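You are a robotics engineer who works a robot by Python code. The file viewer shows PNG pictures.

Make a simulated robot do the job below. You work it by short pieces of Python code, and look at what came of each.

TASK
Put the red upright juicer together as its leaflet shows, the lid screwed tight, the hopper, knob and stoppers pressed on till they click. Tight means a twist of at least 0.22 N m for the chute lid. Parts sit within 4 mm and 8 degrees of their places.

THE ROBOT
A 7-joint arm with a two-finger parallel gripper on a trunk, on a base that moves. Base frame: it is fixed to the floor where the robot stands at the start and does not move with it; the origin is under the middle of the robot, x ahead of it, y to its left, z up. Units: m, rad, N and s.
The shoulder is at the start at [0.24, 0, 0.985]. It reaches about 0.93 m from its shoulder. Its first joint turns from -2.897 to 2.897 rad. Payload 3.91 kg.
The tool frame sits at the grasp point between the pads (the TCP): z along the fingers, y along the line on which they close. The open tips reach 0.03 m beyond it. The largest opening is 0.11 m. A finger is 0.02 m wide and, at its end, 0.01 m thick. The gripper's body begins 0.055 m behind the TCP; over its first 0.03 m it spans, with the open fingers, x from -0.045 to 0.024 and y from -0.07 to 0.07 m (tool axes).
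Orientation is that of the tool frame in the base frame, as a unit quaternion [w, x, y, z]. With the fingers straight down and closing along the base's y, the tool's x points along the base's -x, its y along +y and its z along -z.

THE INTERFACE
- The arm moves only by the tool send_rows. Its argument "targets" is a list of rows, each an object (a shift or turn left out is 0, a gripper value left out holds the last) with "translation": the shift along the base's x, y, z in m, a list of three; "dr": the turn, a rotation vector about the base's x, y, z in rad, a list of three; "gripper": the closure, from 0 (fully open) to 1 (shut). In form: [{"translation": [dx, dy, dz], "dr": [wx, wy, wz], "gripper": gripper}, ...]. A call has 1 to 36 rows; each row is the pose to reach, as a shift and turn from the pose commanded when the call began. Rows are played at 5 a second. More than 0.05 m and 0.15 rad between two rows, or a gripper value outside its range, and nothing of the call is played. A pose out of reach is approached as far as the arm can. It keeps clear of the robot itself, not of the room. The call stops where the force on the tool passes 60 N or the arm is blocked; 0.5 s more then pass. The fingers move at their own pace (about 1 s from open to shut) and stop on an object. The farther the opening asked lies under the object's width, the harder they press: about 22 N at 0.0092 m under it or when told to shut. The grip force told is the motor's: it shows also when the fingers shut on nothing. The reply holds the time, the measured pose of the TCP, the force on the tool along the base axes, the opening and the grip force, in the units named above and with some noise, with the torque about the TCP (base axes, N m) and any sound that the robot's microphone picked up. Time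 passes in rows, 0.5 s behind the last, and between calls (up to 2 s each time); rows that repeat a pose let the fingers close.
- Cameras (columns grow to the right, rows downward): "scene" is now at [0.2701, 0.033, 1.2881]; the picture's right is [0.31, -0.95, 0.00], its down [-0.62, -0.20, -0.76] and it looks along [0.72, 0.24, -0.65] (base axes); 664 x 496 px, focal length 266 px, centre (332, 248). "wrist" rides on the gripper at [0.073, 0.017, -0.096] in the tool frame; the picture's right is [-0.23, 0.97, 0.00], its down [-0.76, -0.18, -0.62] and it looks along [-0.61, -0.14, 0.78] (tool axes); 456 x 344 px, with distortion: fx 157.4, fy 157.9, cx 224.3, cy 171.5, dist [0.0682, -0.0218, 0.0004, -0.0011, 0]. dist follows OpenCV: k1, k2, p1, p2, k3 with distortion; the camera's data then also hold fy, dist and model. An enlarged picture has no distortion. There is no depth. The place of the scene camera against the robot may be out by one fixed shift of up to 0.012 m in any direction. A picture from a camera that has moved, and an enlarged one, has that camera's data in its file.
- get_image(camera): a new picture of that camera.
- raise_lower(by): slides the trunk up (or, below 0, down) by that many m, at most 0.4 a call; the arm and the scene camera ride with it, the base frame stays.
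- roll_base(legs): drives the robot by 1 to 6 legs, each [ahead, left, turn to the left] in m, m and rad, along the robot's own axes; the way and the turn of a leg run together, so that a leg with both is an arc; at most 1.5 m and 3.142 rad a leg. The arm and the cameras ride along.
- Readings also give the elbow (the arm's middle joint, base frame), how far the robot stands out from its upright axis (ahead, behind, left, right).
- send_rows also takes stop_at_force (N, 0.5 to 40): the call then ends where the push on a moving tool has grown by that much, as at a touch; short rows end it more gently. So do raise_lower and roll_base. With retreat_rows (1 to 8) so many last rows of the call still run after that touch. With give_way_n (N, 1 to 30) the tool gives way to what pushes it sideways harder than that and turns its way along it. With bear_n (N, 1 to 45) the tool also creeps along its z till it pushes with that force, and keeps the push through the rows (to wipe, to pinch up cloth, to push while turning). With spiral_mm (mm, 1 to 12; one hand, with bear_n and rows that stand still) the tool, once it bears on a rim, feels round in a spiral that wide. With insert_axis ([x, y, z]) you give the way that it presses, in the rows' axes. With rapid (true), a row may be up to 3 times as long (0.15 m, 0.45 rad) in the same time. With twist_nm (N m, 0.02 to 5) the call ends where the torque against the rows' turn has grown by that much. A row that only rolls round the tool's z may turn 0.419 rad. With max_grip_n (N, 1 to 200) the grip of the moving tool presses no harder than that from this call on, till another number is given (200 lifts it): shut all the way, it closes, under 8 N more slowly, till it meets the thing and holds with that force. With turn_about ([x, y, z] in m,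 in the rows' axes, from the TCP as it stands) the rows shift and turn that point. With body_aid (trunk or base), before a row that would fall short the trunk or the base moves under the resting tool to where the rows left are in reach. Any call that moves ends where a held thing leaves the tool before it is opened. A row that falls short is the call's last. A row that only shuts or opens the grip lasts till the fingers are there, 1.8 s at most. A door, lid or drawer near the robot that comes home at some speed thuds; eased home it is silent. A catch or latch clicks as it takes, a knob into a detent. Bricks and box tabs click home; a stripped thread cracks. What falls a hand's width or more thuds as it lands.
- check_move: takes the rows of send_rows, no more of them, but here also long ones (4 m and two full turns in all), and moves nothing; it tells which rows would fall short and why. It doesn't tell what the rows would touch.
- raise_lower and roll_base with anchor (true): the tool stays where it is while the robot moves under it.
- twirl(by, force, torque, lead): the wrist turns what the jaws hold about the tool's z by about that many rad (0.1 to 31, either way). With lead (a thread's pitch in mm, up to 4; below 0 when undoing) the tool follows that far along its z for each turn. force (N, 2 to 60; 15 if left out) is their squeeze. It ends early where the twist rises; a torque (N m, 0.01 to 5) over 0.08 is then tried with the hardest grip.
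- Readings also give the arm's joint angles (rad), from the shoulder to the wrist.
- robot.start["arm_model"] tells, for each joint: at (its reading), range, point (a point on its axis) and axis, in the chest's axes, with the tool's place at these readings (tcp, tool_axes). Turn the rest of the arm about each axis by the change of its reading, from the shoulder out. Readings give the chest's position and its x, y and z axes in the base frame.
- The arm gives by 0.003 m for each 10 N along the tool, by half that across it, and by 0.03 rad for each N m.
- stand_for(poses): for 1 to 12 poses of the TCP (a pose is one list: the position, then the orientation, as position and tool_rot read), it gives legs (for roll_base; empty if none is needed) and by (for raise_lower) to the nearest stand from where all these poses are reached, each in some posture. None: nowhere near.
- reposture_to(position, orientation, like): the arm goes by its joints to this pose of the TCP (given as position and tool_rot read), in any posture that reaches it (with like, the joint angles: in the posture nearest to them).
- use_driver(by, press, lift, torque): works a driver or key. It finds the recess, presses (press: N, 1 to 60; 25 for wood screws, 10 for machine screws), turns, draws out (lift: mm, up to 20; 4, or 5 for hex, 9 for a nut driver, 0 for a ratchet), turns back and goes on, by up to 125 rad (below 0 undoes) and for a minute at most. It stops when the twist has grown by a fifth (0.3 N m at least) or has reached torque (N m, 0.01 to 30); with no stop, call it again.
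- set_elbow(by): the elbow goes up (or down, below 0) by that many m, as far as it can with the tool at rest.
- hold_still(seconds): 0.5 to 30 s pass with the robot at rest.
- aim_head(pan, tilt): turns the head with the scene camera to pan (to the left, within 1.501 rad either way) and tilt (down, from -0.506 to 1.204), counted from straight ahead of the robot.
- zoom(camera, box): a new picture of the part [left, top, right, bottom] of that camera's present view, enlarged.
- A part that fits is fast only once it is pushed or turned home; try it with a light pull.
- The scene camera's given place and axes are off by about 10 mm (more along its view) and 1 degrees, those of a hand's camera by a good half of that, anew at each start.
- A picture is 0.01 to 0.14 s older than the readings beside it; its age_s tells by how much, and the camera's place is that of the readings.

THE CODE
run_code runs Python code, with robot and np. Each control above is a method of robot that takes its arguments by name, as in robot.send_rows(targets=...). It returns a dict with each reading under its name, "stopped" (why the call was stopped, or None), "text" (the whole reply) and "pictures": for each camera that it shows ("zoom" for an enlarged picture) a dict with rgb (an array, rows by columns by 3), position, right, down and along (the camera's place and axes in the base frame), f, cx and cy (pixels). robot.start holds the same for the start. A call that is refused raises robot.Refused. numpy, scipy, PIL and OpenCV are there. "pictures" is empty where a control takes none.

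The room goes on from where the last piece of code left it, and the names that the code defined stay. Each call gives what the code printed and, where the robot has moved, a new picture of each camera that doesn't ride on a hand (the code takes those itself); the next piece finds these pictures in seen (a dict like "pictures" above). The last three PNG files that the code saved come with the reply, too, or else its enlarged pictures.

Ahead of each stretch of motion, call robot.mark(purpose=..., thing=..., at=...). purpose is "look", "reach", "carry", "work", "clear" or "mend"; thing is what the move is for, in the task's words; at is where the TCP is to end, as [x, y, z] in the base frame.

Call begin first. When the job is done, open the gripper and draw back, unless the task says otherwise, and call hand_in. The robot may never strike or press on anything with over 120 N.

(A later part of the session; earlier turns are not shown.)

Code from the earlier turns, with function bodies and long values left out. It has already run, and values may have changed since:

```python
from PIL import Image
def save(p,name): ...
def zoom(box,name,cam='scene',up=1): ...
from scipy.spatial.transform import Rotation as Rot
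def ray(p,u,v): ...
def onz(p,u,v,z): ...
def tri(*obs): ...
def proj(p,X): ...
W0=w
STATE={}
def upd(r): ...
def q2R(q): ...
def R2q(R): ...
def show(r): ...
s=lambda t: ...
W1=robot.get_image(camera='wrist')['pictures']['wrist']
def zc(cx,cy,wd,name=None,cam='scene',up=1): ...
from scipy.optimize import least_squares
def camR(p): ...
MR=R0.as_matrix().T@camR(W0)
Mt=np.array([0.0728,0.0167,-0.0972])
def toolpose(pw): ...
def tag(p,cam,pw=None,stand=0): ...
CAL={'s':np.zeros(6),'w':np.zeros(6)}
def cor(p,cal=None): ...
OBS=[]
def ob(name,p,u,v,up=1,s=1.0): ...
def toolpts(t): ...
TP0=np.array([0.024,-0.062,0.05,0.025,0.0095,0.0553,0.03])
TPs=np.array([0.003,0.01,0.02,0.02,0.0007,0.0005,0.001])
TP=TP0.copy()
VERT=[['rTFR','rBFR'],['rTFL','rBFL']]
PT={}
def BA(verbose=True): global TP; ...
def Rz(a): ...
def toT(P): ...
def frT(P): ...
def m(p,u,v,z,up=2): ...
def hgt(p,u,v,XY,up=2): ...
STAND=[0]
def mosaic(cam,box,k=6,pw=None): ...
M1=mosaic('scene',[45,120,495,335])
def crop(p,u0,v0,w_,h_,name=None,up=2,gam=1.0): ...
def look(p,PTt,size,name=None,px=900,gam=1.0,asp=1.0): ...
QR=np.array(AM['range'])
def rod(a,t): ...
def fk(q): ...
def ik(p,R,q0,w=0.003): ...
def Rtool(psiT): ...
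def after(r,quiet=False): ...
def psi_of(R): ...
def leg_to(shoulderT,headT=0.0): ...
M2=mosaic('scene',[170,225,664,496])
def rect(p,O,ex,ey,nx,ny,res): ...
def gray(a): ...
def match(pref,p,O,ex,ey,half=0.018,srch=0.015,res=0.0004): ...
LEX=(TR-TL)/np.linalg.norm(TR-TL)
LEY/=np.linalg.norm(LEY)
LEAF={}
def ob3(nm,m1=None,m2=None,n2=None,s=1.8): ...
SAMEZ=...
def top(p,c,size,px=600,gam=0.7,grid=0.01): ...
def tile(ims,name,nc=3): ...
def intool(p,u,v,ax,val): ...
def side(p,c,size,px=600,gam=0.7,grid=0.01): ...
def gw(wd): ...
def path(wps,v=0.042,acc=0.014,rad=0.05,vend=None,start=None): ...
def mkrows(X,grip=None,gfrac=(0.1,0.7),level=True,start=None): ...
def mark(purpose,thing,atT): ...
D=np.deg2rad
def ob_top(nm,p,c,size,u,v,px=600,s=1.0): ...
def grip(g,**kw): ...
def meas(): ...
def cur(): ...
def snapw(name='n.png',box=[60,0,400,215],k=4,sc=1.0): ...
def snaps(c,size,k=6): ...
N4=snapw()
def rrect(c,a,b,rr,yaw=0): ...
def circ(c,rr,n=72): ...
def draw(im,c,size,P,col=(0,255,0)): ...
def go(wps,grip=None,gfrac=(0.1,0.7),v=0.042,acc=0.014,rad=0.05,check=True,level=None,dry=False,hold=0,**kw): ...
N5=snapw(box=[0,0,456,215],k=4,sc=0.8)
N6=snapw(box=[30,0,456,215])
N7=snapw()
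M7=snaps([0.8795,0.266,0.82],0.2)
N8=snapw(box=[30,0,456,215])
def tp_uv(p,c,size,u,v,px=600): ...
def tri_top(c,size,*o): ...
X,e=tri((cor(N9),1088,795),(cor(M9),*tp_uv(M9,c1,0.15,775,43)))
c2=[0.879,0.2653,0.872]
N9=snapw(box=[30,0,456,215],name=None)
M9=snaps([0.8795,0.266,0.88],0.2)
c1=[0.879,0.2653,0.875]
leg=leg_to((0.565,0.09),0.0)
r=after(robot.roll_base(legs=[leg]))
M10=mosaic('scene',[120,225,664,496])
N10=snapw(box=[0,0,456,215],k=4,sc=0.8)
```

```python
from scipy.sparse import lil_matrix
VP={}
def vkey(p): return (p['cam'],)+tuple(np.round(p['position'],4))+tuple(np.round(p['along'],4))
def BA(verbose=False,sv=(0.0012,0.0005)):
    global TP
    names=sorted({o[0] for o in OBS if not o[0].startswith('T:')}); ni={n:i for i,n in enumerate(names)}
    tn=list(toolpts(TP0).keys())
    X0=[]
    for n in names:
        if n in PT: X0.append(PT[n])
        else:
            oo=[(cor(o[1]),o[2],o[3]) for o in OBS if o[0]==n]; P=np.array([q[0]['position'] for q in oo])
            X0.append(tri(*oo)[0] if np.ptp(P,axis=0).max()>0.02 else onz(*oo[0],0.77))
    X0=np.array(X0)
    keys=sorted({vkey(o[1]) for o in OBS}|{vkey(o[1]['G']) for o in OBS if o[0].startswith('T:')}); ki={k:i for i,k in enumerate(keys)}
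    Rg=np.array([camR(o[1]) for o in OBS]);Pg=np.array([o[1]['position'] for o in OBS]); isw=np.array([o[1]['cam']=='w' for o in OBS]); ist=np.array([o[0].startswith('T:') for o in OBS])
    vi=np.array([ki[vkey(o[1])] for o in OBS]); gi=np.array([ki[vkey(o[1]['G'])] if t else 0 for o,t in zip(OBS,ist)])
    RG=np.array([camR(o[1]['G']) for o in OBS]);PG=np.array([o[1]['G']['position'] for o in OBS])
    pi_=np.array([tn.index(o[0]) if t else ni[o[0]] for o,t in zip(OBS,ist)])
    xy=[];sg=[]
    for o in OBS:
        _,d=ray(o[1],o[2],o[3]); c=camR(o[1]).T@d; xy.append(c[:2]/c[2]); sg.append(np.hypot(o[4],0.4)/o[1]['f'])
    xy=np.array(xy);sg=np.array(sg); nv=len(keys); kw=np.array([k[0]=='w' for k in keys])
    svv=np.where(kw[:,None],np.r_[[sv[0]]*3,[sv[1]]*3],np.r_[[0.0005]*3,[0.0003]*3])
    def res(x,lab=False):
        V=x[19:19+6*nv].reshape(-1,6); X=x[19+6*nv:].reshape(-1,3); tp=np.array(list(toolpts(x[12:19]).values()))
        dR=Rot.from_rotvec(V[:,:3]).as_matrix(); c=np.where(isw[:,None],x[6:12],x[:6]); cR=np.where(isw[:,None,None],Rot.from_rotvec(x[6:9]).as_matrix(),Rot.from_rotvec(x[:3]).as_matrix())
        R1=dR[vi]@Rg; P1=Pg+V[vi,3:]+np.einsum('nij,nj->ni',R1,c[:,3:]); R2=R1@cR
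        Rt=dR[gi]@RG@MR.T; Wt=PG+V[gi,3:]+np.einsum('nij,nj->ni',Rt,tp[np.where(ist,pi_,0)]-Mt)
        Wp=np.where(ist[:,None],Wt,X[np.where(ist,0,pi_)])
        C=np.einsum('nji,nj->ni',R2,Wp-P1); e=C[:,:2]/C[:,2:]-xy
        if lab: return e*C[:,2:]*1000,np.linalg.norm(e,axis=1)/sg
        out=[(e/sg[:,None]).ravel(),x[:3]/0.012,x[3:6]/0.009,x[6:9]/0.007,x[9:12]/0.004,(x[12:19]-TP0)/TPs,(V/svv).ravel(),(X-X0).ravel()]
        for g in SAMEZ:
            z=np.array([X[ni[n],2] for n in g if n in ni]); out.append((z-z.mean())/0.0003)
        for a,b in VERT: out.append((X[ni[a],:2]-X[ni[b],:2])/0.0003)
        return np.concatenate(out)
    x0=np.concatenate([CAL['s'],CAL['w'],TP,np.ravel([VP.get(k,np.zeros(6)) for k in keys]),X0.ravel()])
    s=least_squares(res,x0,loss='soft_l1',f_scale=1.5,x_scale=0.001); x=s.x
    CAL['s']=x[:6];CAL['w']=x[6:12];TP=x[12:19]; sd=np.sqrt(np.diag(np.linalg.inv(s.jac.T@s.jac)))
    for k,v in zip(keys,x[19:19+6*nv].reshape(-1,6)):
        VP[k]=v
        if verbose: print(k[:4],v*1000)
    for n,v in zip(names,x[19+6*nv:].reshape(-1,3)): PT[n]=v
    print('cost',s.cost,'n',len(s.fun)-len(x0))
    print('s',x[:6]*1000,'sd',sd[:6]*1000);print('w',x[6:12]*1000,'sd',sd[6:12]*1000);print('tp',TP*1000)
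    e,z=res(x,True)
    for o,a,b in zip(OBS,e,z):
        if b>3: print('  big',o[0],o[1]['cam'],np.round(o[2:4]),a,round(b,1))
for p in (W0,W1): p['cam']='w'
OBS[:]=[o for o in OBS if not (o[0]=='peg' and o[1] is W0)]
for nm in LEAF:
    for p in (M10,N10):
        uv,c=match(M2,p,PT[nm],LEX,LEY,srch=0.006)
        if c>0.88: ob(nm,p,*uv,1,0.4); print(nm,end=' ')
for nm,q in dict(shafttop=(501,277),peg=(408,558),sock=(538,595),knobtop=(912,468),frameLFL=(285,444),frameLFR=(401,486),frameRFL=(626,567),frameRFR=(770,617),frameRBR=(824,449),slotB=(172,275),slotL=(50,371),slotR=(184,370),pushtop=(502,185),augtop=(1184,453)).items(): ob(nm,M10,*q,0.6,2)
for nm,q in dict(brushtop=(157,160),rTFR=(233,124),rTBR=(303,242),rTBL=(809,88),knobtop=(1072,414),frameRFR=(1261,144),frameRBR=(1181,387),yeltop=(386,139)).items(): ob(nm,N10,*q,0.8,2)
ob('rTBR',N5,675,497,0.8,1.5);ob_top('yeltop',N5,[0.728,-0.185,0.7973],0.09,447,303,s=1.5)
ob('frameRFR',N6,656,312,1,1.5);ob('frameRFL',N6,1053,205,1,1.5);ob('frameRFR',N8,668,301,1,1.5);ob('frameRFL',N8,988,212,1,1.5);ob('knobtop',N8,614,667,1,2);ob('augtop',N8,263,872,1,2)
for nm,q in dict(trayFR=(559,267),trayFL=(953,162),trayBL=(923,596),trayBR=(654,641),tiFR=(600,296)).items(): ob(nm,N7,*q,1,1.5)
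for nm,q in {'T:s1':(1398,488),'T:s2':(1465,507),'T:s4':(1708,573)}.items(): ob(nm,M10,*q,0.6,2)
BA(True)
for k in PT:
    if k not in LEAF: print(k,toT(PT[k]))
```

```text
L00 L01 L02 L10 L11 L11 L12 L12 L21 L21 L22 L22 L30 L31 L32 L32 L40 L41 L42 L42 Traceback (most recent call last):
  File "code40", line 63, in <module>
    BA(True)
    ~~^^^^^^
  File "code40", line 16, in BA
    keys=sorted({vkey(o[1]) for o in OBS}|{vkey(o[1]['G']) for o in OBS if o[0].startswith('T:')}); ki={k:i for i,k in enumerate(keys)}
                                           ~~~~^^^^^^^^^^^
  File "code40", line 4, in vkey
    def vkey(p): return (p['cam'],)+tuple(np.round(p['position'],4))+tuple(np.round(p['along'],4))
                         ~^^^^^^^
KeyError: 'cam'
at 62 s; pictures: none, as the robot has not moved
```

```python
def vkey(p): return (p.get('cam','w'),)+tuple(np.round(p['position'],4))+tuple(np.round(p['along'],4))
BA(True)
for k in PT:
    if k not in LEAF: print(k,toT(PT[k]))
```

```text
('s', np.float64(0.2701), np.float64(0.033), np.float64(1.2881)) [ 0.004  -0.1104 -0.1091  0.1018 -0.1214  0.1133]
('s', np.float64(0.2702), np.float64(0.0329), np.float64(1.2879)) [-0.1853  0.2925 -0.0306 -0.3026 -0.1125 -0.0984]
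('s', np.float64(0.5141), np.float64(0.5478), np.float64(1.4083)) [ 0.0785 -0.0215  0.0299  0.0109  0.0638  0.0094]
('s', np.float64(0.5142), np.float64(0.5478), np.float64(1.407)) [ 0.041  -0.1024  0.0394  0.054  -0.0125  0.1105]
('s', np.float64(0.5528), np.float64(0.2531), np.float64(1.411)) [ 0.1062  0.0082  0.0807  0.0411  0.2253 -0.1279]
('w', np.float64(0.4596), np.float64(0.1763), np.float64(1.1897)) [-0.1604  0.2327  0.1708 -0.3335  0.3325 -0.3254]
('w', np.float64(0.5051), np.float64(-0.1232), np.float64(1.1677)) [ 0.438  -0.1383 -0.0723  0.1233  0.0425  0.1611]
('w', np.float64(0.6628), np.float64(0.7457), np.float64(0.9711)) [-0.0172 -0.3328 -0.0848  0.3971 -0.552  -0.4973]
('w', np.float64(0.7416), np.float64(0.4029), np.float64(0.9708)) [-0.4505 -0.232   0.2093  0.2075 -0.413   0.0044]
('w', np.float64(0.7422), np.float64(0.4058), np.float64(1.0166)) [ 0.1115  0.2891 -0.1621 -0.2213  0.006  -0.0343]
('w', np.float64(0.7728), np.float64(0.1088), np.float64(1.1154)) [ 0.8931  0.858  -0.1259  0.2397  0.3041  0.2214]
('w', np.float64(0.7758), np.float64(0.4448), np.float64(1.2884)) [-0.53   -0.8376 -0.3718  0.1793 -0.3604  0.1913]
('w', np.float64(0.826), np.float64(0.0043), np.float64(1.0211)) [ 0.4258  0.0703 -0.1534 -0.0714  0.3333 -0.0591]
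('w', np.float64(0.8778), np.float64(0.9558), np.float64(1.0112)) [ 0.0486  0.766   0.1917 -0.4104  0.2164  0.2024]
('w', np.float64(0.9332), np.float64(0.9138), np.float64(0.956)) [-0.0794 -0.0303 -0.0922  0.0015 -0.0878  0.0307]
cost 77.75948720942556 n 490
s [  1.1832 -16.6371   4.8105   2.7958  -8.0774  -1.9693] sd [1.0188 0.7578 0.7435 0.5161 0.9833 0.8832]
w [  3.5484  -6.3926 -18.1051   4.8562   1.1423   0.2934] sd [1.3683 0.8163 0.7691 0.138  0.6821 0.9109]
tp [ 23.3973 -63.8792  46.0456  25.2417   9.4779  55.8912  30.1191]
  big frameRFR s [1283. 1028.] [-1.1273  2.0999] 3.1
  big frameRFR w [1576.  180.] [3.0512 0.7874] 3.9
b1top [ 0.7267 -0.0288  0.8553]
b2top [ 0.7267 -0.071   0.8553]
brushtop [ 0.7273 -0.2558  0.8736]
frameRBR [0.9407 0.2163 0.7775]
frameRFL [0.8202 0.3141 0.7775]
grayFL [ 0.7167 -0.3359  0.8367]
knobtop [0.9457 0.1526 0.7763]
leafTL [1.1891 0.4422 1.0251]
peg [0.78   0.4506 0.7811]
rBFL [ 0.7026 -0.0039  0.7594]
rBFR [ 0.7036 -0.2836  0.7593]
rTBR [ 0.7529 -0.2836  0.7828]
rTFL [ 0.7026 -0.004   0.7827]
rTFR [ 0.7036 -0.2835  0.7827]
sock [0.781  0.3512 0.802 ]
tabFR [ 0.6702 -0.3224  0.7593]
yeltop [ 0.7278 -0.2058  0.7978]
augtop [ 0.9761 -0.0097  0.8412]
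frameLBL [0.9405 0.5845 0.7776]
frameLFL [0.8198 0.5844 0.7774]
frameLFR [0.8204 0.4865 0.7776]
frameRBL [0.9411 0.3133 0.7775]
frameRFR [0.8203 0.2166 0.7775]
pushtop [1.0186 0.5033 0.876 ]
rTBL [ 0.7518 -0.0037  0.7828]
shafttop [0.8793 0.4001 0.9715]
slotB [0.8848 0.7168 0.8396]
slotL [0.7915 0.735  0.8397]
slotR [0.8224 0.647  0.8395]
tabFL [0.6645 0.8033 0.7593]
trayBL [1.2367 0.7598 0.7824]
trayBR [1.2288 0.6712 0.7825]
trayFL [1.1237 0.7692 0.7824]
trayFR [1.1165 0.6808 0.7824]
tiBR [1.2211 0.6803 0.7825]
tiFR [1.1253 0.688  0.7824]
at 62 s; pictures: none, as the robot has not moved
```

```python
tile([side(M1,[0.7273,-0.2558,0.82],0.14),side(N10,[0.7273,-0.2558,0.82],0.14),side(M1,[0.781,0.3512,0.79],0.06,grid=0.005),side(M1,[0.78,0.4506,0.78],0.04,grid=0.005),side(M1,[0.9457,0.1526,0.77],0.05,grid=0.005),side(N6,[0.9457,0.1526,0.77],0.05,grid=0.005)],'a.png')
tile([top(p,[0.781,0.3512,0.802],0.04,px=450,grid=0.005,gam=0.5) for p in (M1,M2,M10)]+[top(p,[0.7273,-0.2558,0.8736],0.04,px=450,grid=0.005,gam=1.5) for p in (N10,)]+[top(p,[0.78,0.4506,0.7811],0.04,px=450,grid=0.005) for p in (M1,M2,M10,N4)]+[top(p,[0.9457,0.1526,0.7763],0.04,px=450,grid=0.005,gam=0.5) for p in (M2,M10,N8,N10)],'b.png',4)
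c1=[0.880,0.2653,0.8745];c2=[0.880,0.5355,0.872]
tile([draw(top(M10,c1,0.15),c1,0.15,rrect(c1,0.113,0.089,0.0001),(255,0,0)),draw(top(M10,c2,0.15),c2,0.15,rrect(c2,0.1075,0.0837,0.012),(255,0,0))],'c.png')
```

```text
at 62 s; pictures: a.png, b.png, c.png
```

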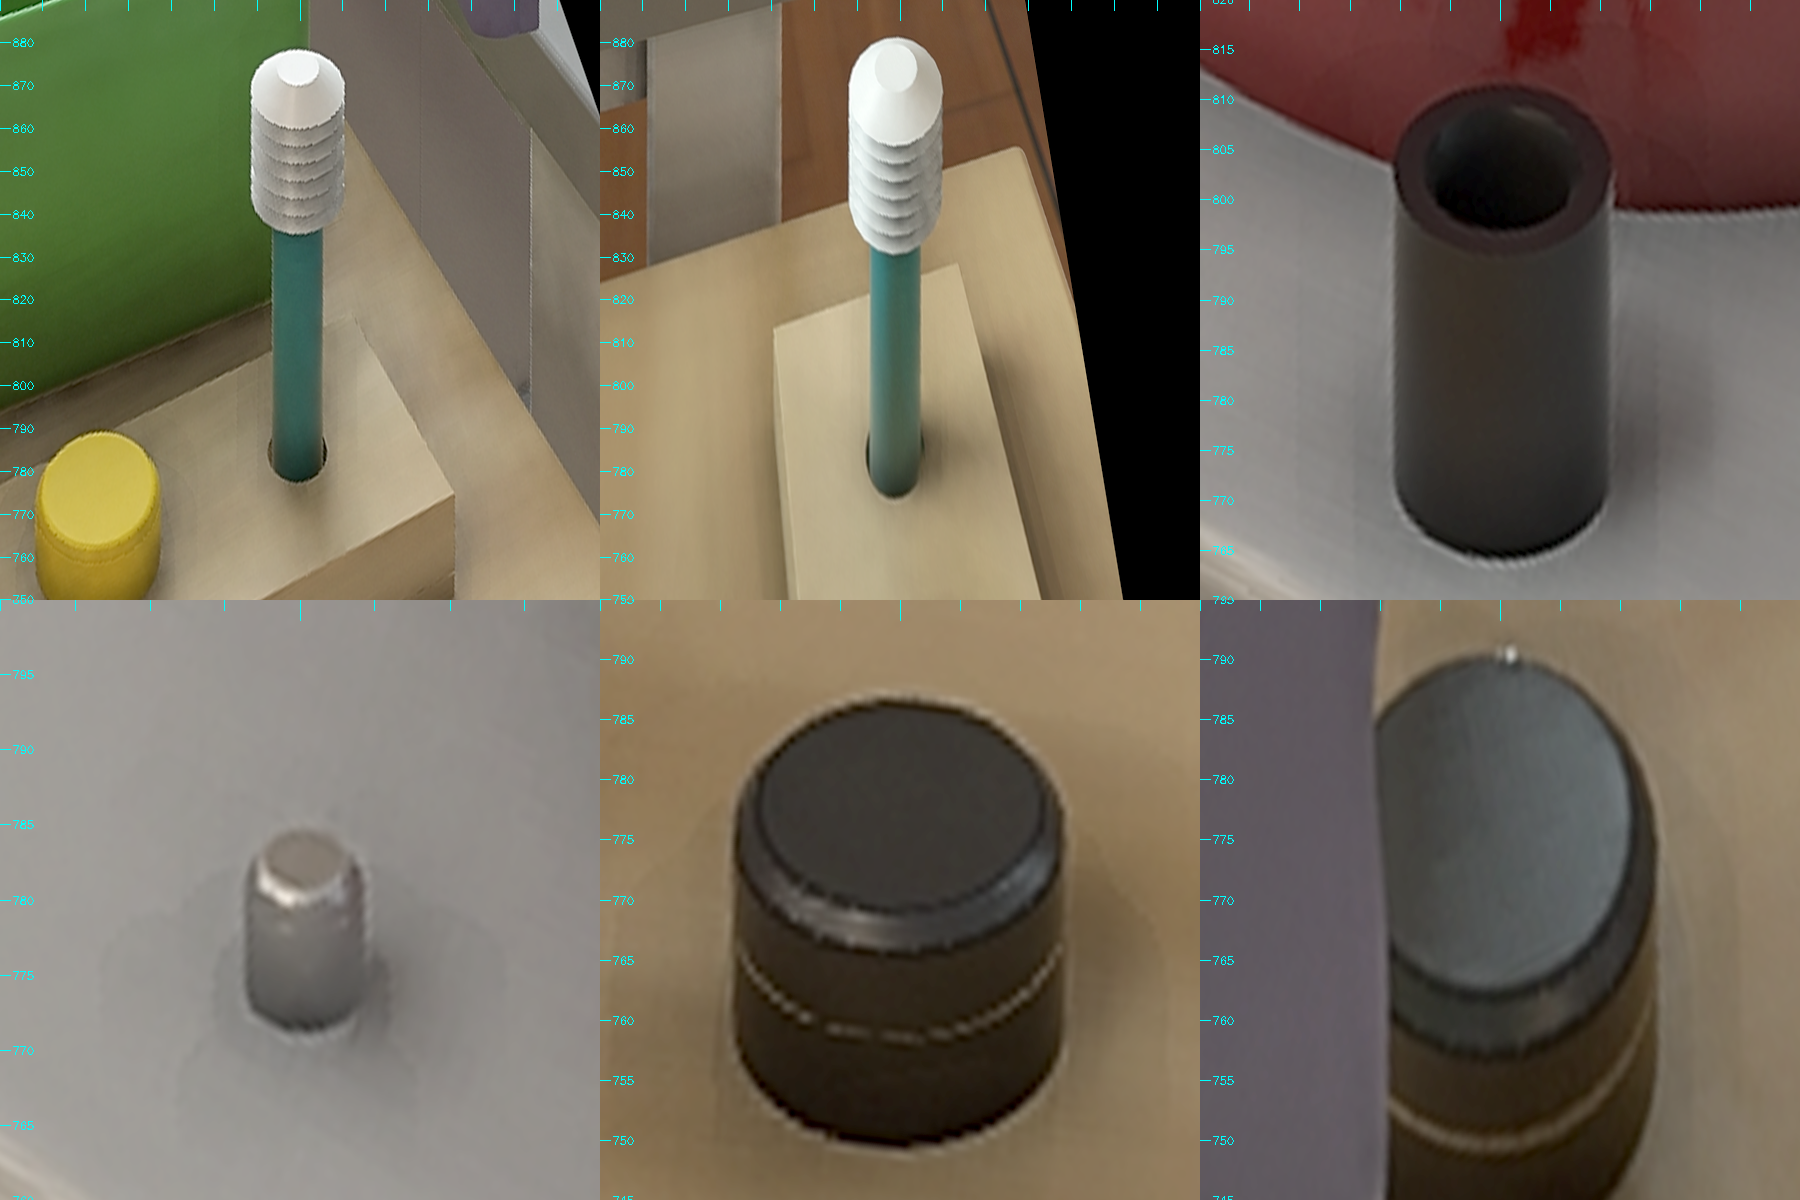

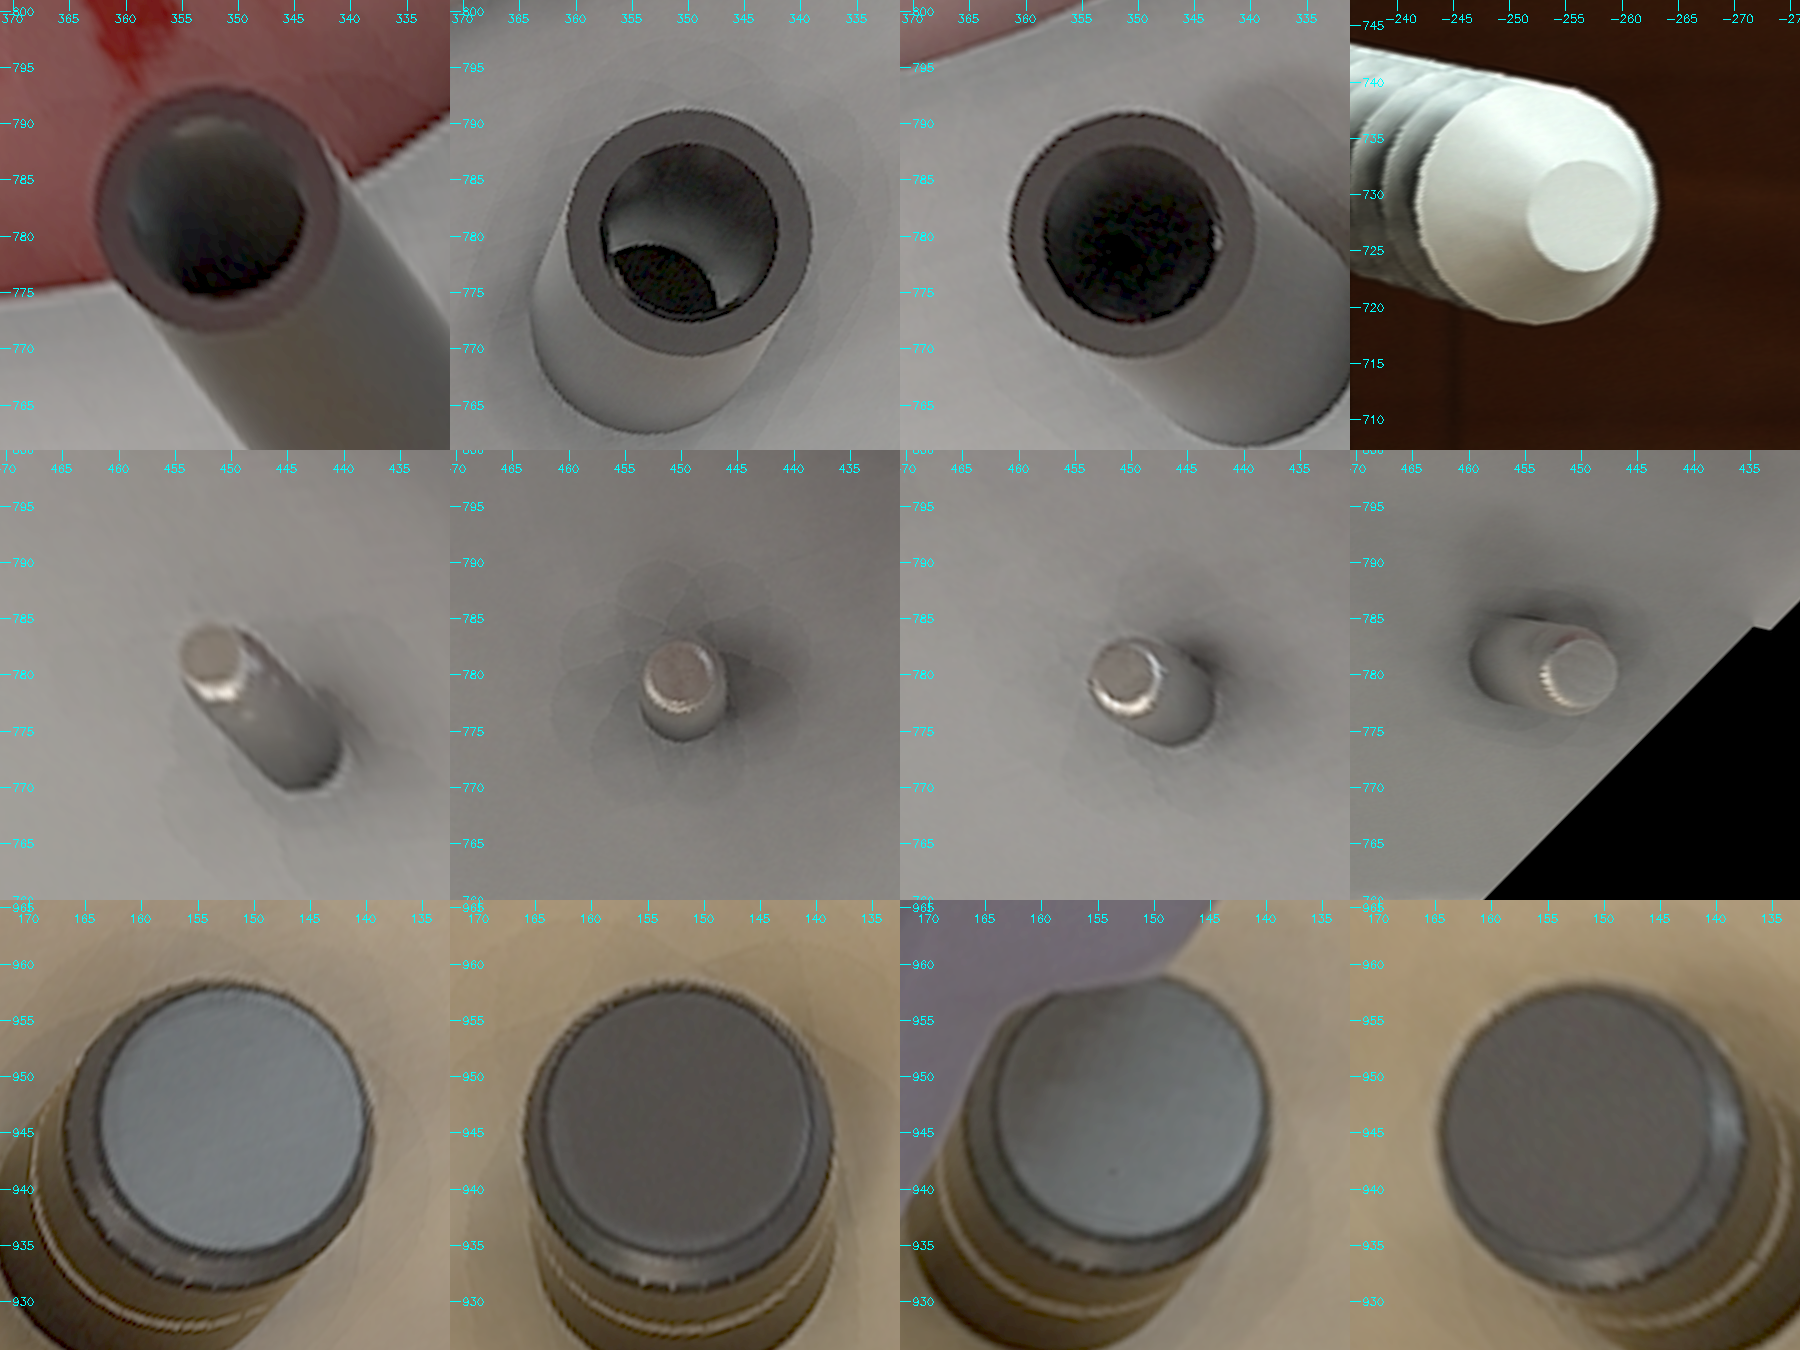

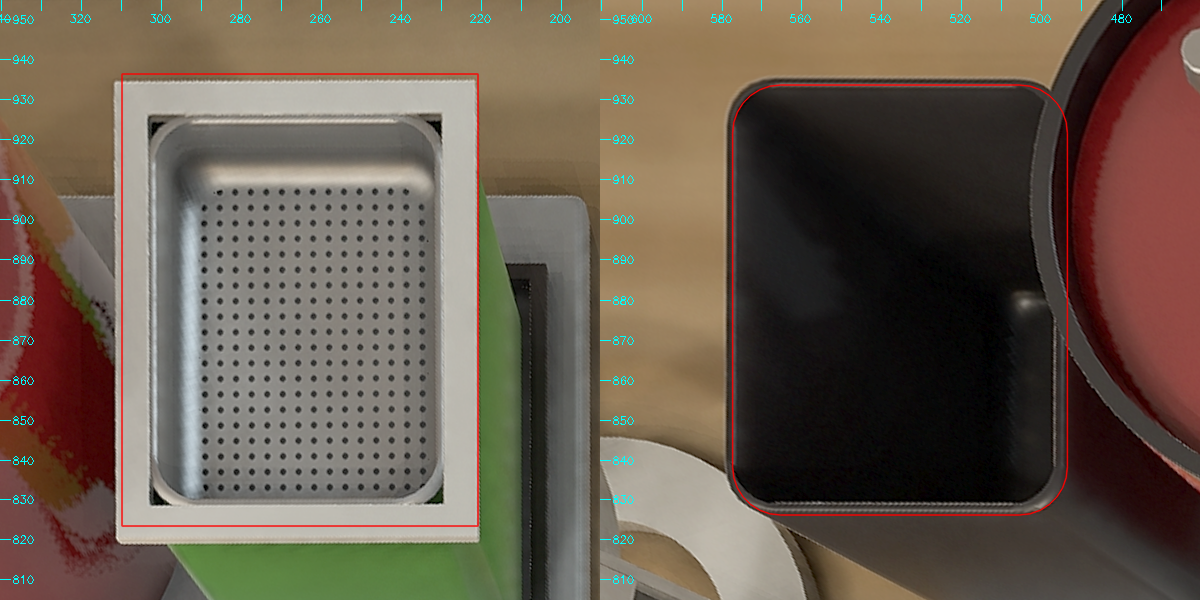

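```python
STATE['psi']=0.005
gBr=[0.7282,-0.2566]
mark('reach','brush',[*gBr,0.868])
go([[gBr[0],gBr[1],1.0,D(-60),0.08],[gBr[0],gBr[1],0.925,D(-60)]],grip=gw(0.042),level=False)
N11=snapw(box=[100,30,340,200],k=4)
tile([top(N11,[*gBr,0.8736],0.04,grid=0.005,gam=1.5),top(N11,[*gBr,0.7828],0.04,grid=0.005)],'a.png')
```

```text
12 rows; CHECK: would fall short: row 8, 9, 10, 11, 12 (row 8: the arm would meet the robot's body; short by 0.018 m and 0.087 rad; another posture of the arm reaches the last pose; with body_aid the robot looks for a place from which the rows are in reach)
Traceback (most recent call last):
  File "code43", line 5, in <module>
    go([[gBr[0],gBr[1],1.0,D(-60),0.08],[gBr[0],gBr[1],0.925,D(-60)]],grip=gw(0.042),level=False)
    ~~^^^^^^^^^^^^^^^^^^^^^^^^^^^^^^^^^^^^^^^^^^^^^^^^^^^^^^^^^^^^^^^^^^^^^^^^^^^^^^^^^^^^^^^^^^^
  File "code29", line 12, in go
    raise RuntimeError('not in reach')
RuntimeError: not in reach
at 62 s; pictures: scene
```

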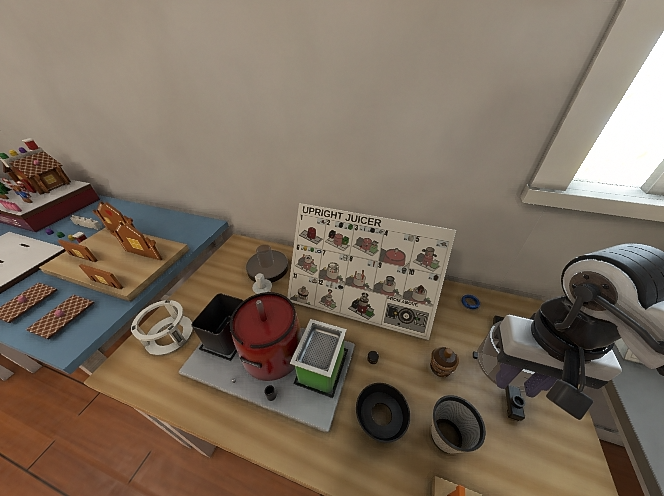

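```python
def chest():
    r=STATE['r']; return np.array(r['chest position']),np.array(r['chest axes']).T
def ikT(PTt,psi,q0=None,q2=None,ch=None,R=None):
    c,C=ch or chest(); p=C.T@(frT(PTt)-c); R=C.T@(Rtool(psi) if R is None else R); q0=np.array(STATE['r']['joint angles']) if q0 is None else q0
    def f(q):
        a,b,_,_=fk(q); return np.concatenate([a-p,0.2*Rot.from_matrix(b@R.T).as_rotvec(),0.001*(q-q0),[0 if q2 is None else 0.02*(q[1]-q2)]])
    s=least_squares(f,np.clip(q0,QR[:,0]+1e-3,QR[:,1]-1e-3),bounds=(QR[:,0],QR[:,1])); return s.x,np.linalg.norm(s.fun[:6]),toT(C@fk(s.x)[2][3]+c)
for nm,P,ps in [('brush hover',[*gBr,0.95],-60),('brush',[*gBr,0.868],-60),('green',[0.728,-0.159,0.815],-60),('yellow',[0.728,-0.206,0.815],-60),('b1',[0.727,-0.029,0.87],-90),('b3',[0.727,-0.113,0.87],-90),('sock',[0.78,0.35,0.878],0),('peg',[0.78,0.45,0.80],0),('shaft',[0.879,0.40,1.0],0)]:
    for q2 in (1.8,2.0,2.14):
        print(nm,q2,*ikT(P,D(ps),q2=q2))
```

```text
brush hover 1.8 [ 2.2449  1.7992 -1.5562  2.1814 -1.3747  1.4522 -2.1642] 3.3984213391404634e-06 [ 0.3732 -0.197   1.1908]
brush hover 2.0 [ 2.2368  1.9981 -1.6629  2.1814 -1.2597  1.2594 -2.2153] 3.921897829392867e-06 [ 0.3888 -0.1815  1.255 ]
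brush hover 2.14 [ 2.2155  2.1373 -1.7463  2.1814 -1.1669  1.1279 -2.2681] 4.354656059786283e-06 [ 0.4076 -0.1674  1.2968]
brush 1.8 [ 2.1933  1.7987 -1.7977  2.185  -1.5096  1.2562 -2.1348] 5.342204417081674e-06 [ 0.3869 -0.2075  1.1824]
brush 2.0 [ 2.1306  1.9973 -1.9259  2.185  -1.3906  1.0504 -2.162 ] 5.97557702205005e-06 [ 0.4158 -0.2006  1.2466]
brush 2.14 [ 2.062   2.1361 -2.0372  2.185  -1.2886  0.9032 -2.2038] 6.587395784191515e-06 [ 0.4449 -0.1913  1.2882]
green 1.8 [ 2.1199  1.798  -1.9732  2.4235 -1.725   1.1365 -1.7997] 1.0716589285445866e-05 [ 0.4076 -0.2198  1.1764]
green 2.0 [ 2.0163  1.9963 -2.09    2.4235 -1.6577  0.9169 -1.7687] 1.3031324279126715e-05 [ 0.4478 -0.2165  1.2414]
green 2.14 [ 1.9148  2.1347 -2.2003  2.4234 -1.6048  0.7526 -1.7553] 1.5718647347886312e-05 [ 0.485  -0.2073  1.2836]
yellow 1.8 [ 2.1373  1.7981 -1.9626  2.301  -1.6599  1.129  -1.9523] 8.788625592444695e-06 [ 0.4022 -0.2171  1.1768]
yellow 2.0 [ 2.0344  1.9964 -2.0949  2.301  -1.5665  0.9083 -1.9414] 1.0411798589273549e-05 [ 0.442  -0.2144  1.2413]
yellow 2.14 [ 1.9303  2.1347 -2.2188  2.301  -1.4853  0.7427 -1.9515] 1.2190719665905057e-05 [ 0.4798 -0.2062  1.2832]
b1 1.8 [ 1.904   1.7992 -1.8016  2.5656 -1.4834  1.2965 -0.9664] 0.04294767379904203 [ 0.4818 -0.2451  1.1824]
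b1 2.0 [ 1.8456  1.9986 -1.882   2.5656 -1.4118  1.0913 -0.9938] 0.04294703601554827 [ 0.5068 -0.2294  1.2483]
b1 2.14 [ 1.7883  2.1382 -1.9535  2.5656 -1.3504  0.9455 -1.0266] 0.04294616511836995 [ 0.5295 -0.211   1.2911]
b3 1.8 [ 2.1603  1.7987 -1.7741  2.5656 -1.6102  1.2708 -1.1799] 0.0012887932311915634 [ 0.3974 -0.2131  1.1832]
b3 2.0 [ 2.1085  1.9977 -1.8518  2.5656 -1.5501  1.0659 -1.1778] 0.0012886827114481254 [ 0.4237 -0.2033  1.2489]
b3 2.14 [ 2.057   2.137  -1.9198  2.5656 -1.5023  0.9196 -1.1856] 0.0012883620018639295 [ 0.4488 -0.1907  1.2917]
sock 1.8 [ 0.3062  1.798  -1.7499  2.383  -1.5405  1.2842 -1.0861] 1.5590108021737925e-05 [0.9098 0.0278 1.1838]
sock 2.0 [ 0.2578  1.9966 -1.847   2.383  -1.4527  1.081  -1.1024] 1.7102837992963144e-05 [0.893  0.049  1.2487]
sock 2.14 [ 0.206   2.1353 -1.93    2.383  -1.3802  0.9368 -1.1289] 1.8736473788574425e-05 [0.8744 0.0694 1.2909]
peg 1.8 [-0.0764  1.7951 -2.009   2.0816 -1.58    1.0822 -1.0279] 1.705563482564843e-05 [0.9139 0.1597 1.1743]
peg 2.0 [-0.1961  1.992  -2.1809  2.0816 -1.4364  0.8555 -1.0452] 2.0265745128943535e-05 [0.8877 0.1947 1.2376]
peg 2.14 [-0.3236  2.1282 -2.3448  2.0815 -1.2953  0.6826 -1.0968] 2.411057795169361e-05 [0.8568 0.2258 1.2783]
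shaft 1.8 [ 0.2746  1.8005 -1.4571  2.0075 -1.315   1.5748 -1.3915] 1.0250640834757376e-05 [0.9096 0.0397 1.1947]
shaft 2.0 [ 0.2855  1.999  -1.5806  2.0075 -1.1822  1.3862 -1.4546] 9.96980298993119e-06 [0.8878 0.0423 1.258 ]
shaft 2.14 [ 0.2767  2.1378 -1.6735  2.0075 -1.0785  1.2605 -1.5157] 1.01647933552357e-05 [0.8671 0.0509 1.2991]
at 62 s; pictures: none, as the robot has not moved
```

```python
leg=leg_to((0.563,0.10),-0.45); print(leg)
mark('reach','brush',[*gBr,0.868])
STAND[0]=3
r=after(robot.roll_base(legs=[leg])); STATE['cmd']=None; STATE['psi']=-0.45
c,C=chest(); print('shoulder',toT(c+C@[0.1,0,0]))
go([[gBr[0],gBr[1],1.0,D(-60),0.08],[gBr[0],gBr[1],0.925,D(-60)]],grip=gw(0.042),level=False)
N11=snapw(box=[100,30,340,200],k=4)
tile([top(N11,[*gBr,0.8736],0.04,grid=0.005,gam=1.5),top(N11,[*gBr,0.7828],0.04,grid=0.005)],'a.png')
```

```text
[-0.0016668150602269026, 0.10654359431814685, -0.4517]
t 63.2 pos [0.764, -0.0274, 1.0177] rot [-0.001, 0.125, 0.992, 0.0] F [0.6, 0.0, 0.3] T [0.01, 0.01, 0.0] w 0.0285 ff 0.0 stop None
  q [1.717, 1.726, -1.276, 2.313, -1.255, 1.679, -2.508] base [0.2948, 0.2705, -0.25] trunk [-0.623, 0.059] elbow [0.4223, -0.1288, 1.1749]
  T-frame reading [ 0.742  -0.1841  1.0177] cam-derived [ 0.7426 -0.1837  1.0189] psi,tilt (-0.4586, array([-0.001 , -0.0003]))
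shoulder [0.5599 0.0969 1.1072]
t 65.2 pos [0.7643, -0.1024, 0.929] rot [-0.002, 0.404, 0.915, -0.002] F [-0.3, 0.1, -0.6] T [-0.01, 0.0, 0.01] w 0.0425 ff 0.0 stop None
  q [1.768, 1.658, -1.546, 2.192, -1.487, 1.543, -2.135] base [0.2948, 0.2703, -0.25] trunk [-0.623, 0.059] elbow [0.4047, -0.1282, 1.1407]
  >> joints allow a turn about the tool's z of: [5.061, -0.873]
  T-frame reading [ 0.7269 -0.2575  0.929 ] cam-derived [ 0.7271 -0.2578  0.9263] psi,tilt (-1.0416, array([-0.004 , -0.0027]))
  cmd [ 0.7282 -0.2566  0.925  -1.0472]
at 65 s; pictures: scene, n.png, a.png
```

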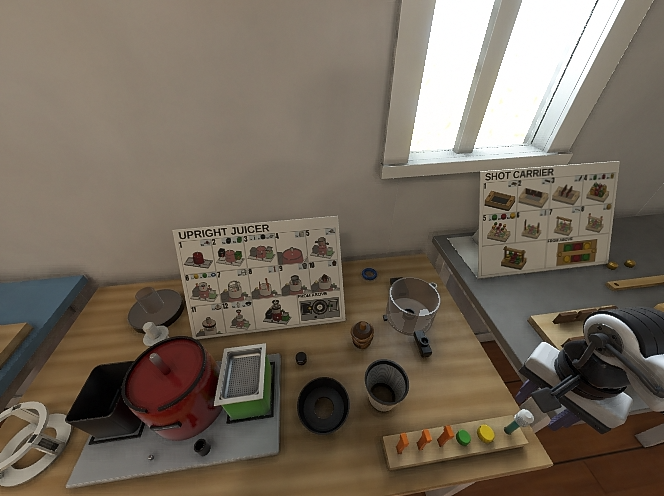

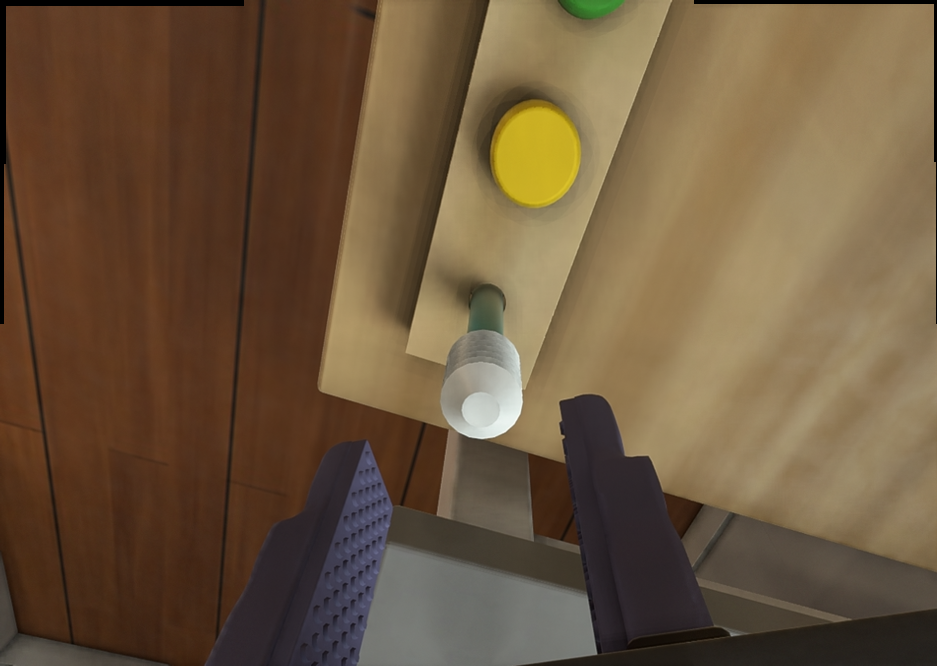

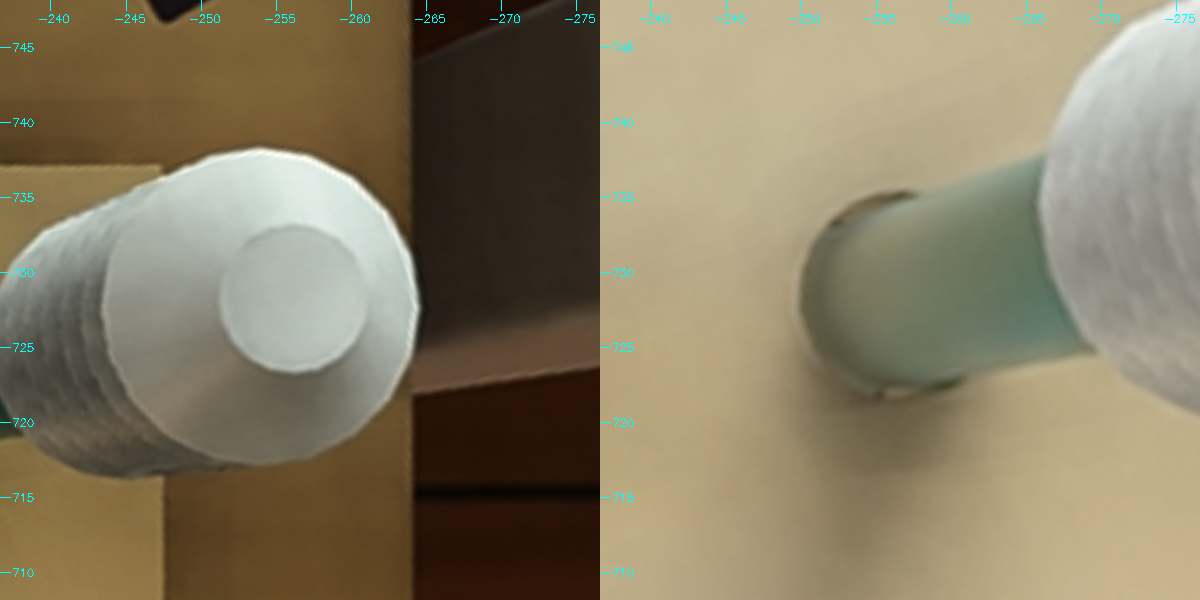

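```python
M11=mosaic('scene',[0,250,560,496])
def shoulder():
    c,C=chest(); return toT(c+C@[0.1,0,0])
def arc(a,b,n=4,rad=0.3):
    """waypoints between a and b ([in,left,z,psi]) on a polar sweep round the shoulder"""
    s=shoulder()[:2]; a=np.array(a[:4],float);b=np.array(b[:4],float); pa=a[:2]-s;pb=b[:2]-s; out=[]
    for t in np.linspace(0,1,n+2)[1:-1]:
        rr=(1-t)*np.linalg.norm(pa)+t*np.linalg.norm(pb); th=(1-t)*np.arctan2(pa[1],pa[0])+t*np.arctan2(pb[1],pb[0])
        out.append([s[0]+rr*np.cos(th),s[1]+rr*np.sin(th),(1-t)*a[2]+t*b[2],(1-t)*a[3]+t*b[3],rad])
    return out
go([[0.7287,-0.2560,0.868,D(-60)]],v=0.02,acc=0.008)
grip(1.0)
assert 0.015<STATE['r']['width']<0.025
GZ=STATE['p'][2]
mark('carry','brush',[0.7802,0.350,0.878])
a_=[0.7287,-0.2560,1.0,D(-60),0.05]; b_=[0.7802,0.350,1.0,0.0,0.04]
go([a_]+arc(a_,b_)+[b_,[0.7802,0.350,0.922,0.0]])
N12=snapw(box=[60,0,400,215],k=4); M12=snaps([0.78,0.35,0.83],0.12)
tile([top(N12,[0.7802,0.35,0.803],0.05,grid=0.005,gam=0.5),side(N12,[0.7802,0.35,0.85],0.16),side(M12,[0.7802,0.35,0.85],0.16)],'a.png')
```

```text
t 66.6 pos [0.7644, -0.1012, 0.8678] rot [-0.002, 0.404, 0.915, -0.002] F [0.1, 0.1, 0.6] T [-0.03, 0.02, 0.0] w 0.0425 ff 0.1 stop None
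  q [1.754, 1.592, -1.684, 2.189, -1.62, 1.47, -2.124] base [0.2948, 0.2703, -0.25] trunk [-0.623, 0.059] elbow [0.4089, -0.1318, 1.1115]
  >> joints allow a turn about the tool's z of: [5.236, -0.873]
  T-frame reading [ 0.7272 -0.2564  0.8678] cam-derived [ 0.7279 -0.2565  0.8673] psi,tilt (-1.04, array([-0.0028, -0.0002]))
  cmd [ 0.7287 -0.256   0.868  -1.0472]
t 67.6 pos [0.7664, -0.1009, 0.8681] rot [-0.001, 0.408, 0.913, -0.002] F [-0.7, -0.9, -0.2] T [0.03, -0.01, -0.01] w 0.0195 ff 21.8 stop None
  q [1.756, 1.593, -1.682, 2.189, -1.618, 1.471, -2.115] base [0.2948, 0.2703, -0.25] trunk [-0.623, 0.059] elbow [0.4089, -0.1318, 1.1115]
  >> mean force: [-0.19, -0.03, 0.13]
  >> joints allow a turn about the tool's z of: [5.236, -0.873]
  T-frame reading [ 0.7292 -0.2565  0.8681] cam-derived [ 0.729  -0.2565  0.8689] psi,tilt (-1.0475, array([-0.0041, -0.0007]))
t 72.8 pos [0.6927, 0.5028, 0.9223] rot [-0.001, -0.104, 0.995, 0.001] F [0.4, -0.5, 0.6] T [0.01, 0.01, 0.0] w 0.0195 ff 22.3 stop None
  q [-0.124, 1.799, -1.6, 2.367, -1.429, 1.388, -1.127] base [0.2948, 0.2703, -0.25] trunk [-0.623, 0.059] elbow [0.8794, 0.2014, 1.1865]
  >> joints allow a turn about the tool's z of: [4.189, -1.745]
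  T-frame reading [0.7814 0.3495 0.9223] cam-derived [0.7821 0.3493 0.9213] psi,tilt (0.0012, array([-0.0016, -0.0008]))
  cmd [0.7802 0.35   0.922  0.    ]
at 73 s; pictures: scene, n.png, a.png
```

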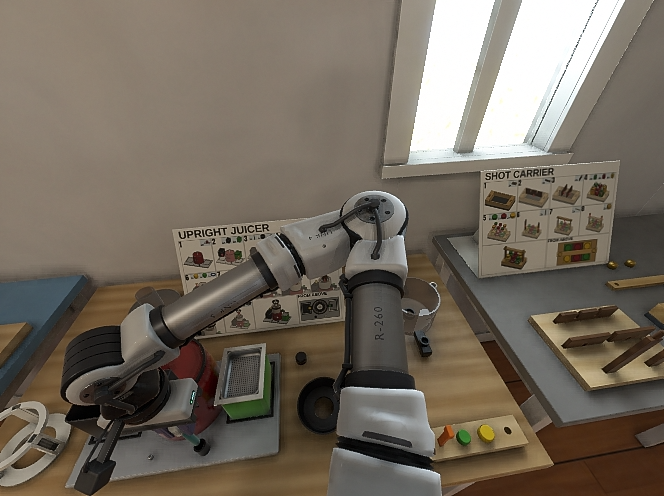

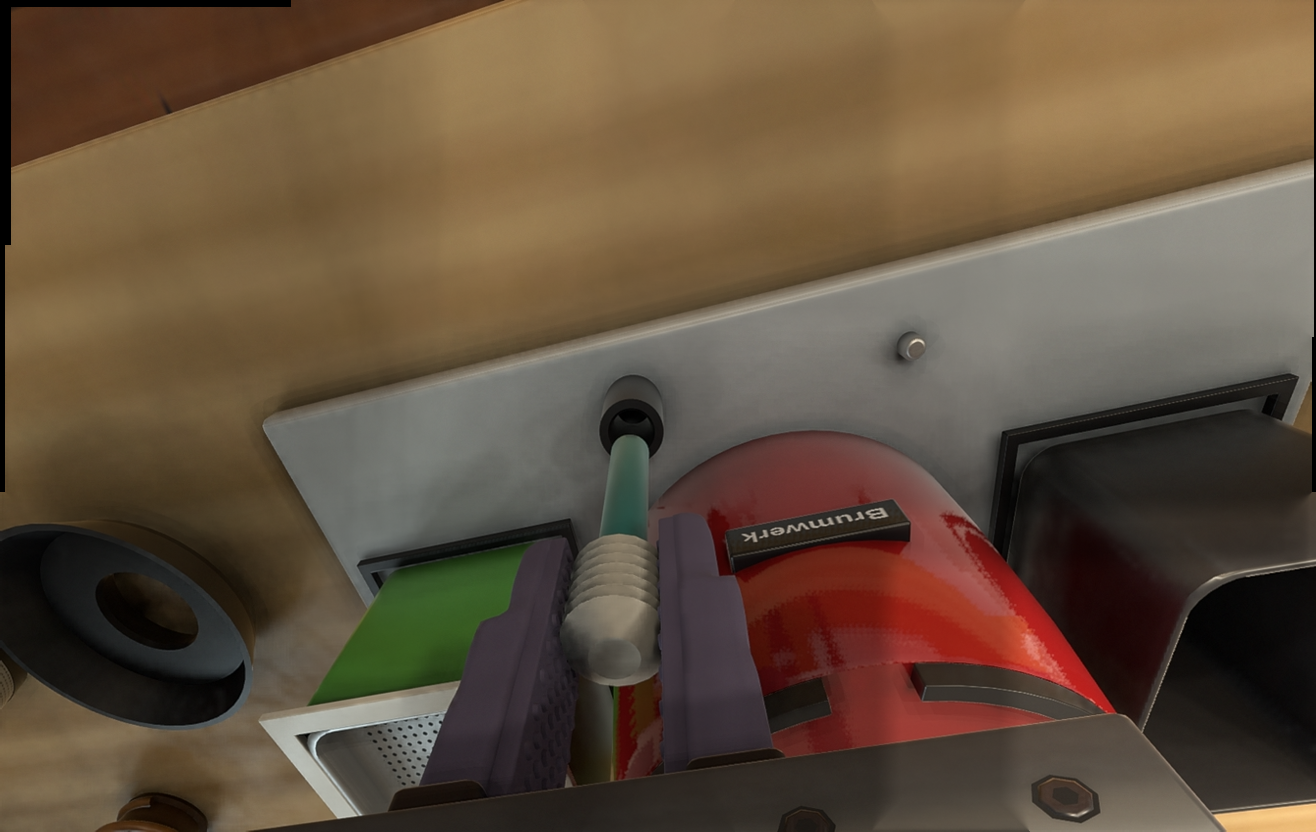

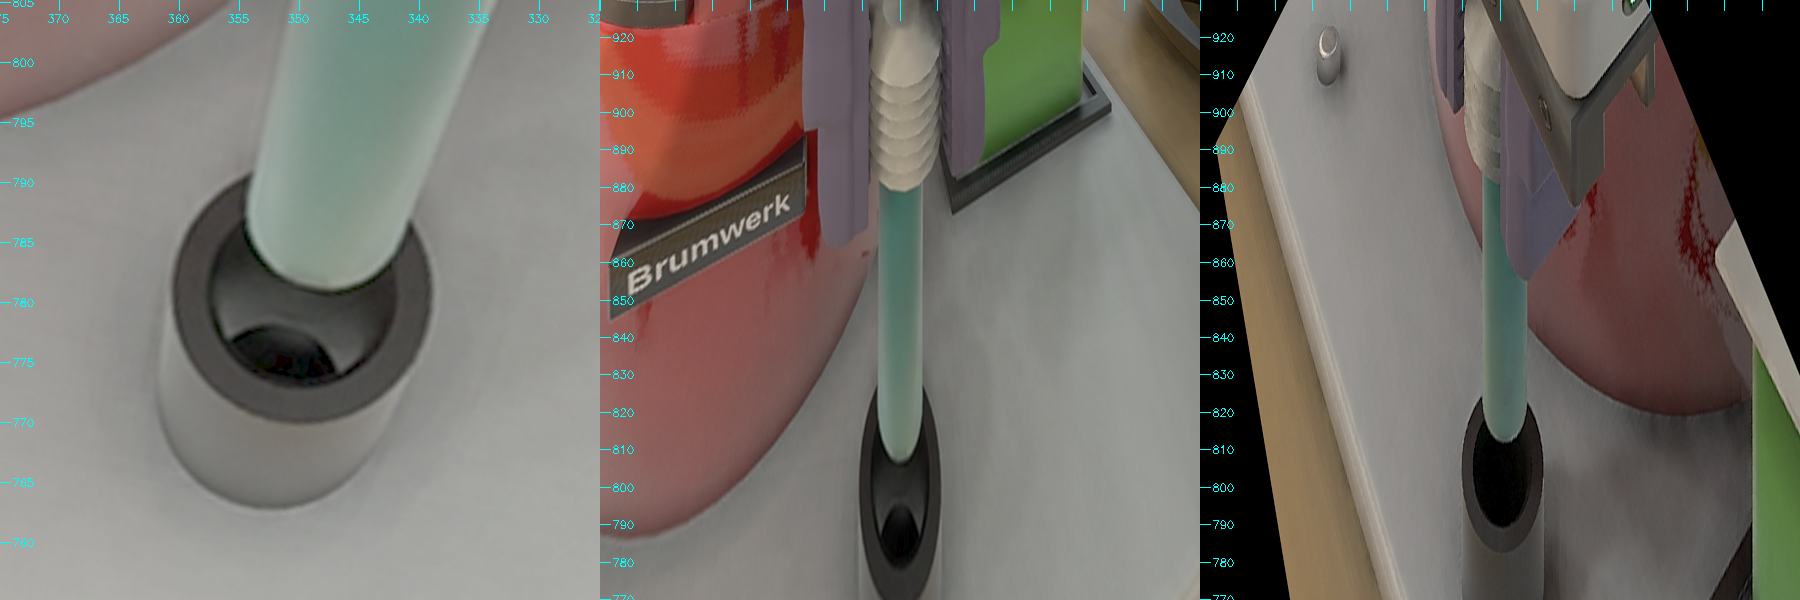

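```python
go([[0.7796,0.3499,0.868,0.0]],v=0.005,acc=0.002,stop_at_force=3)
```

```text
t 75.7 pos [0.6924, 0.5025, 0.8757] rot [0.0, -0.103, 0.995, 0.001] F [0.1, 0.9, 1.8] T [0.03, -0.08, 0.03] w 0.0196 ff 21.8 stop stopped in row 12: the force on the tool changed by as much as was asked; the commanded pose now lies on the row's line, as far along as the tool got
  q [-0.152, 1.747, -1.73, 2.367, -1.56, 1.333, -1.098] base [0.2948, 0.2703, -0.25] trunk [-0.622, 0.06] elbow [0.8867, 0.2088, 1.1646]
  >> joints allow a turn about the tool's z of: [4.014, -1.745]
  >> stopped in row 12: the force on the tool changed by as much as was asked; the commanded pose now lies on the row's line, as far along as the tool got
  T-frame reading [0.781  0.3492 0.8757] cam-derived [0.7807 0.3494 0.8759] psi,tilt (0.0008, array([0.0006, 0.0006]))
  cmd [0.7797 0.3499 0.8758 0.    ]
at 76 s; pictures: scene
```

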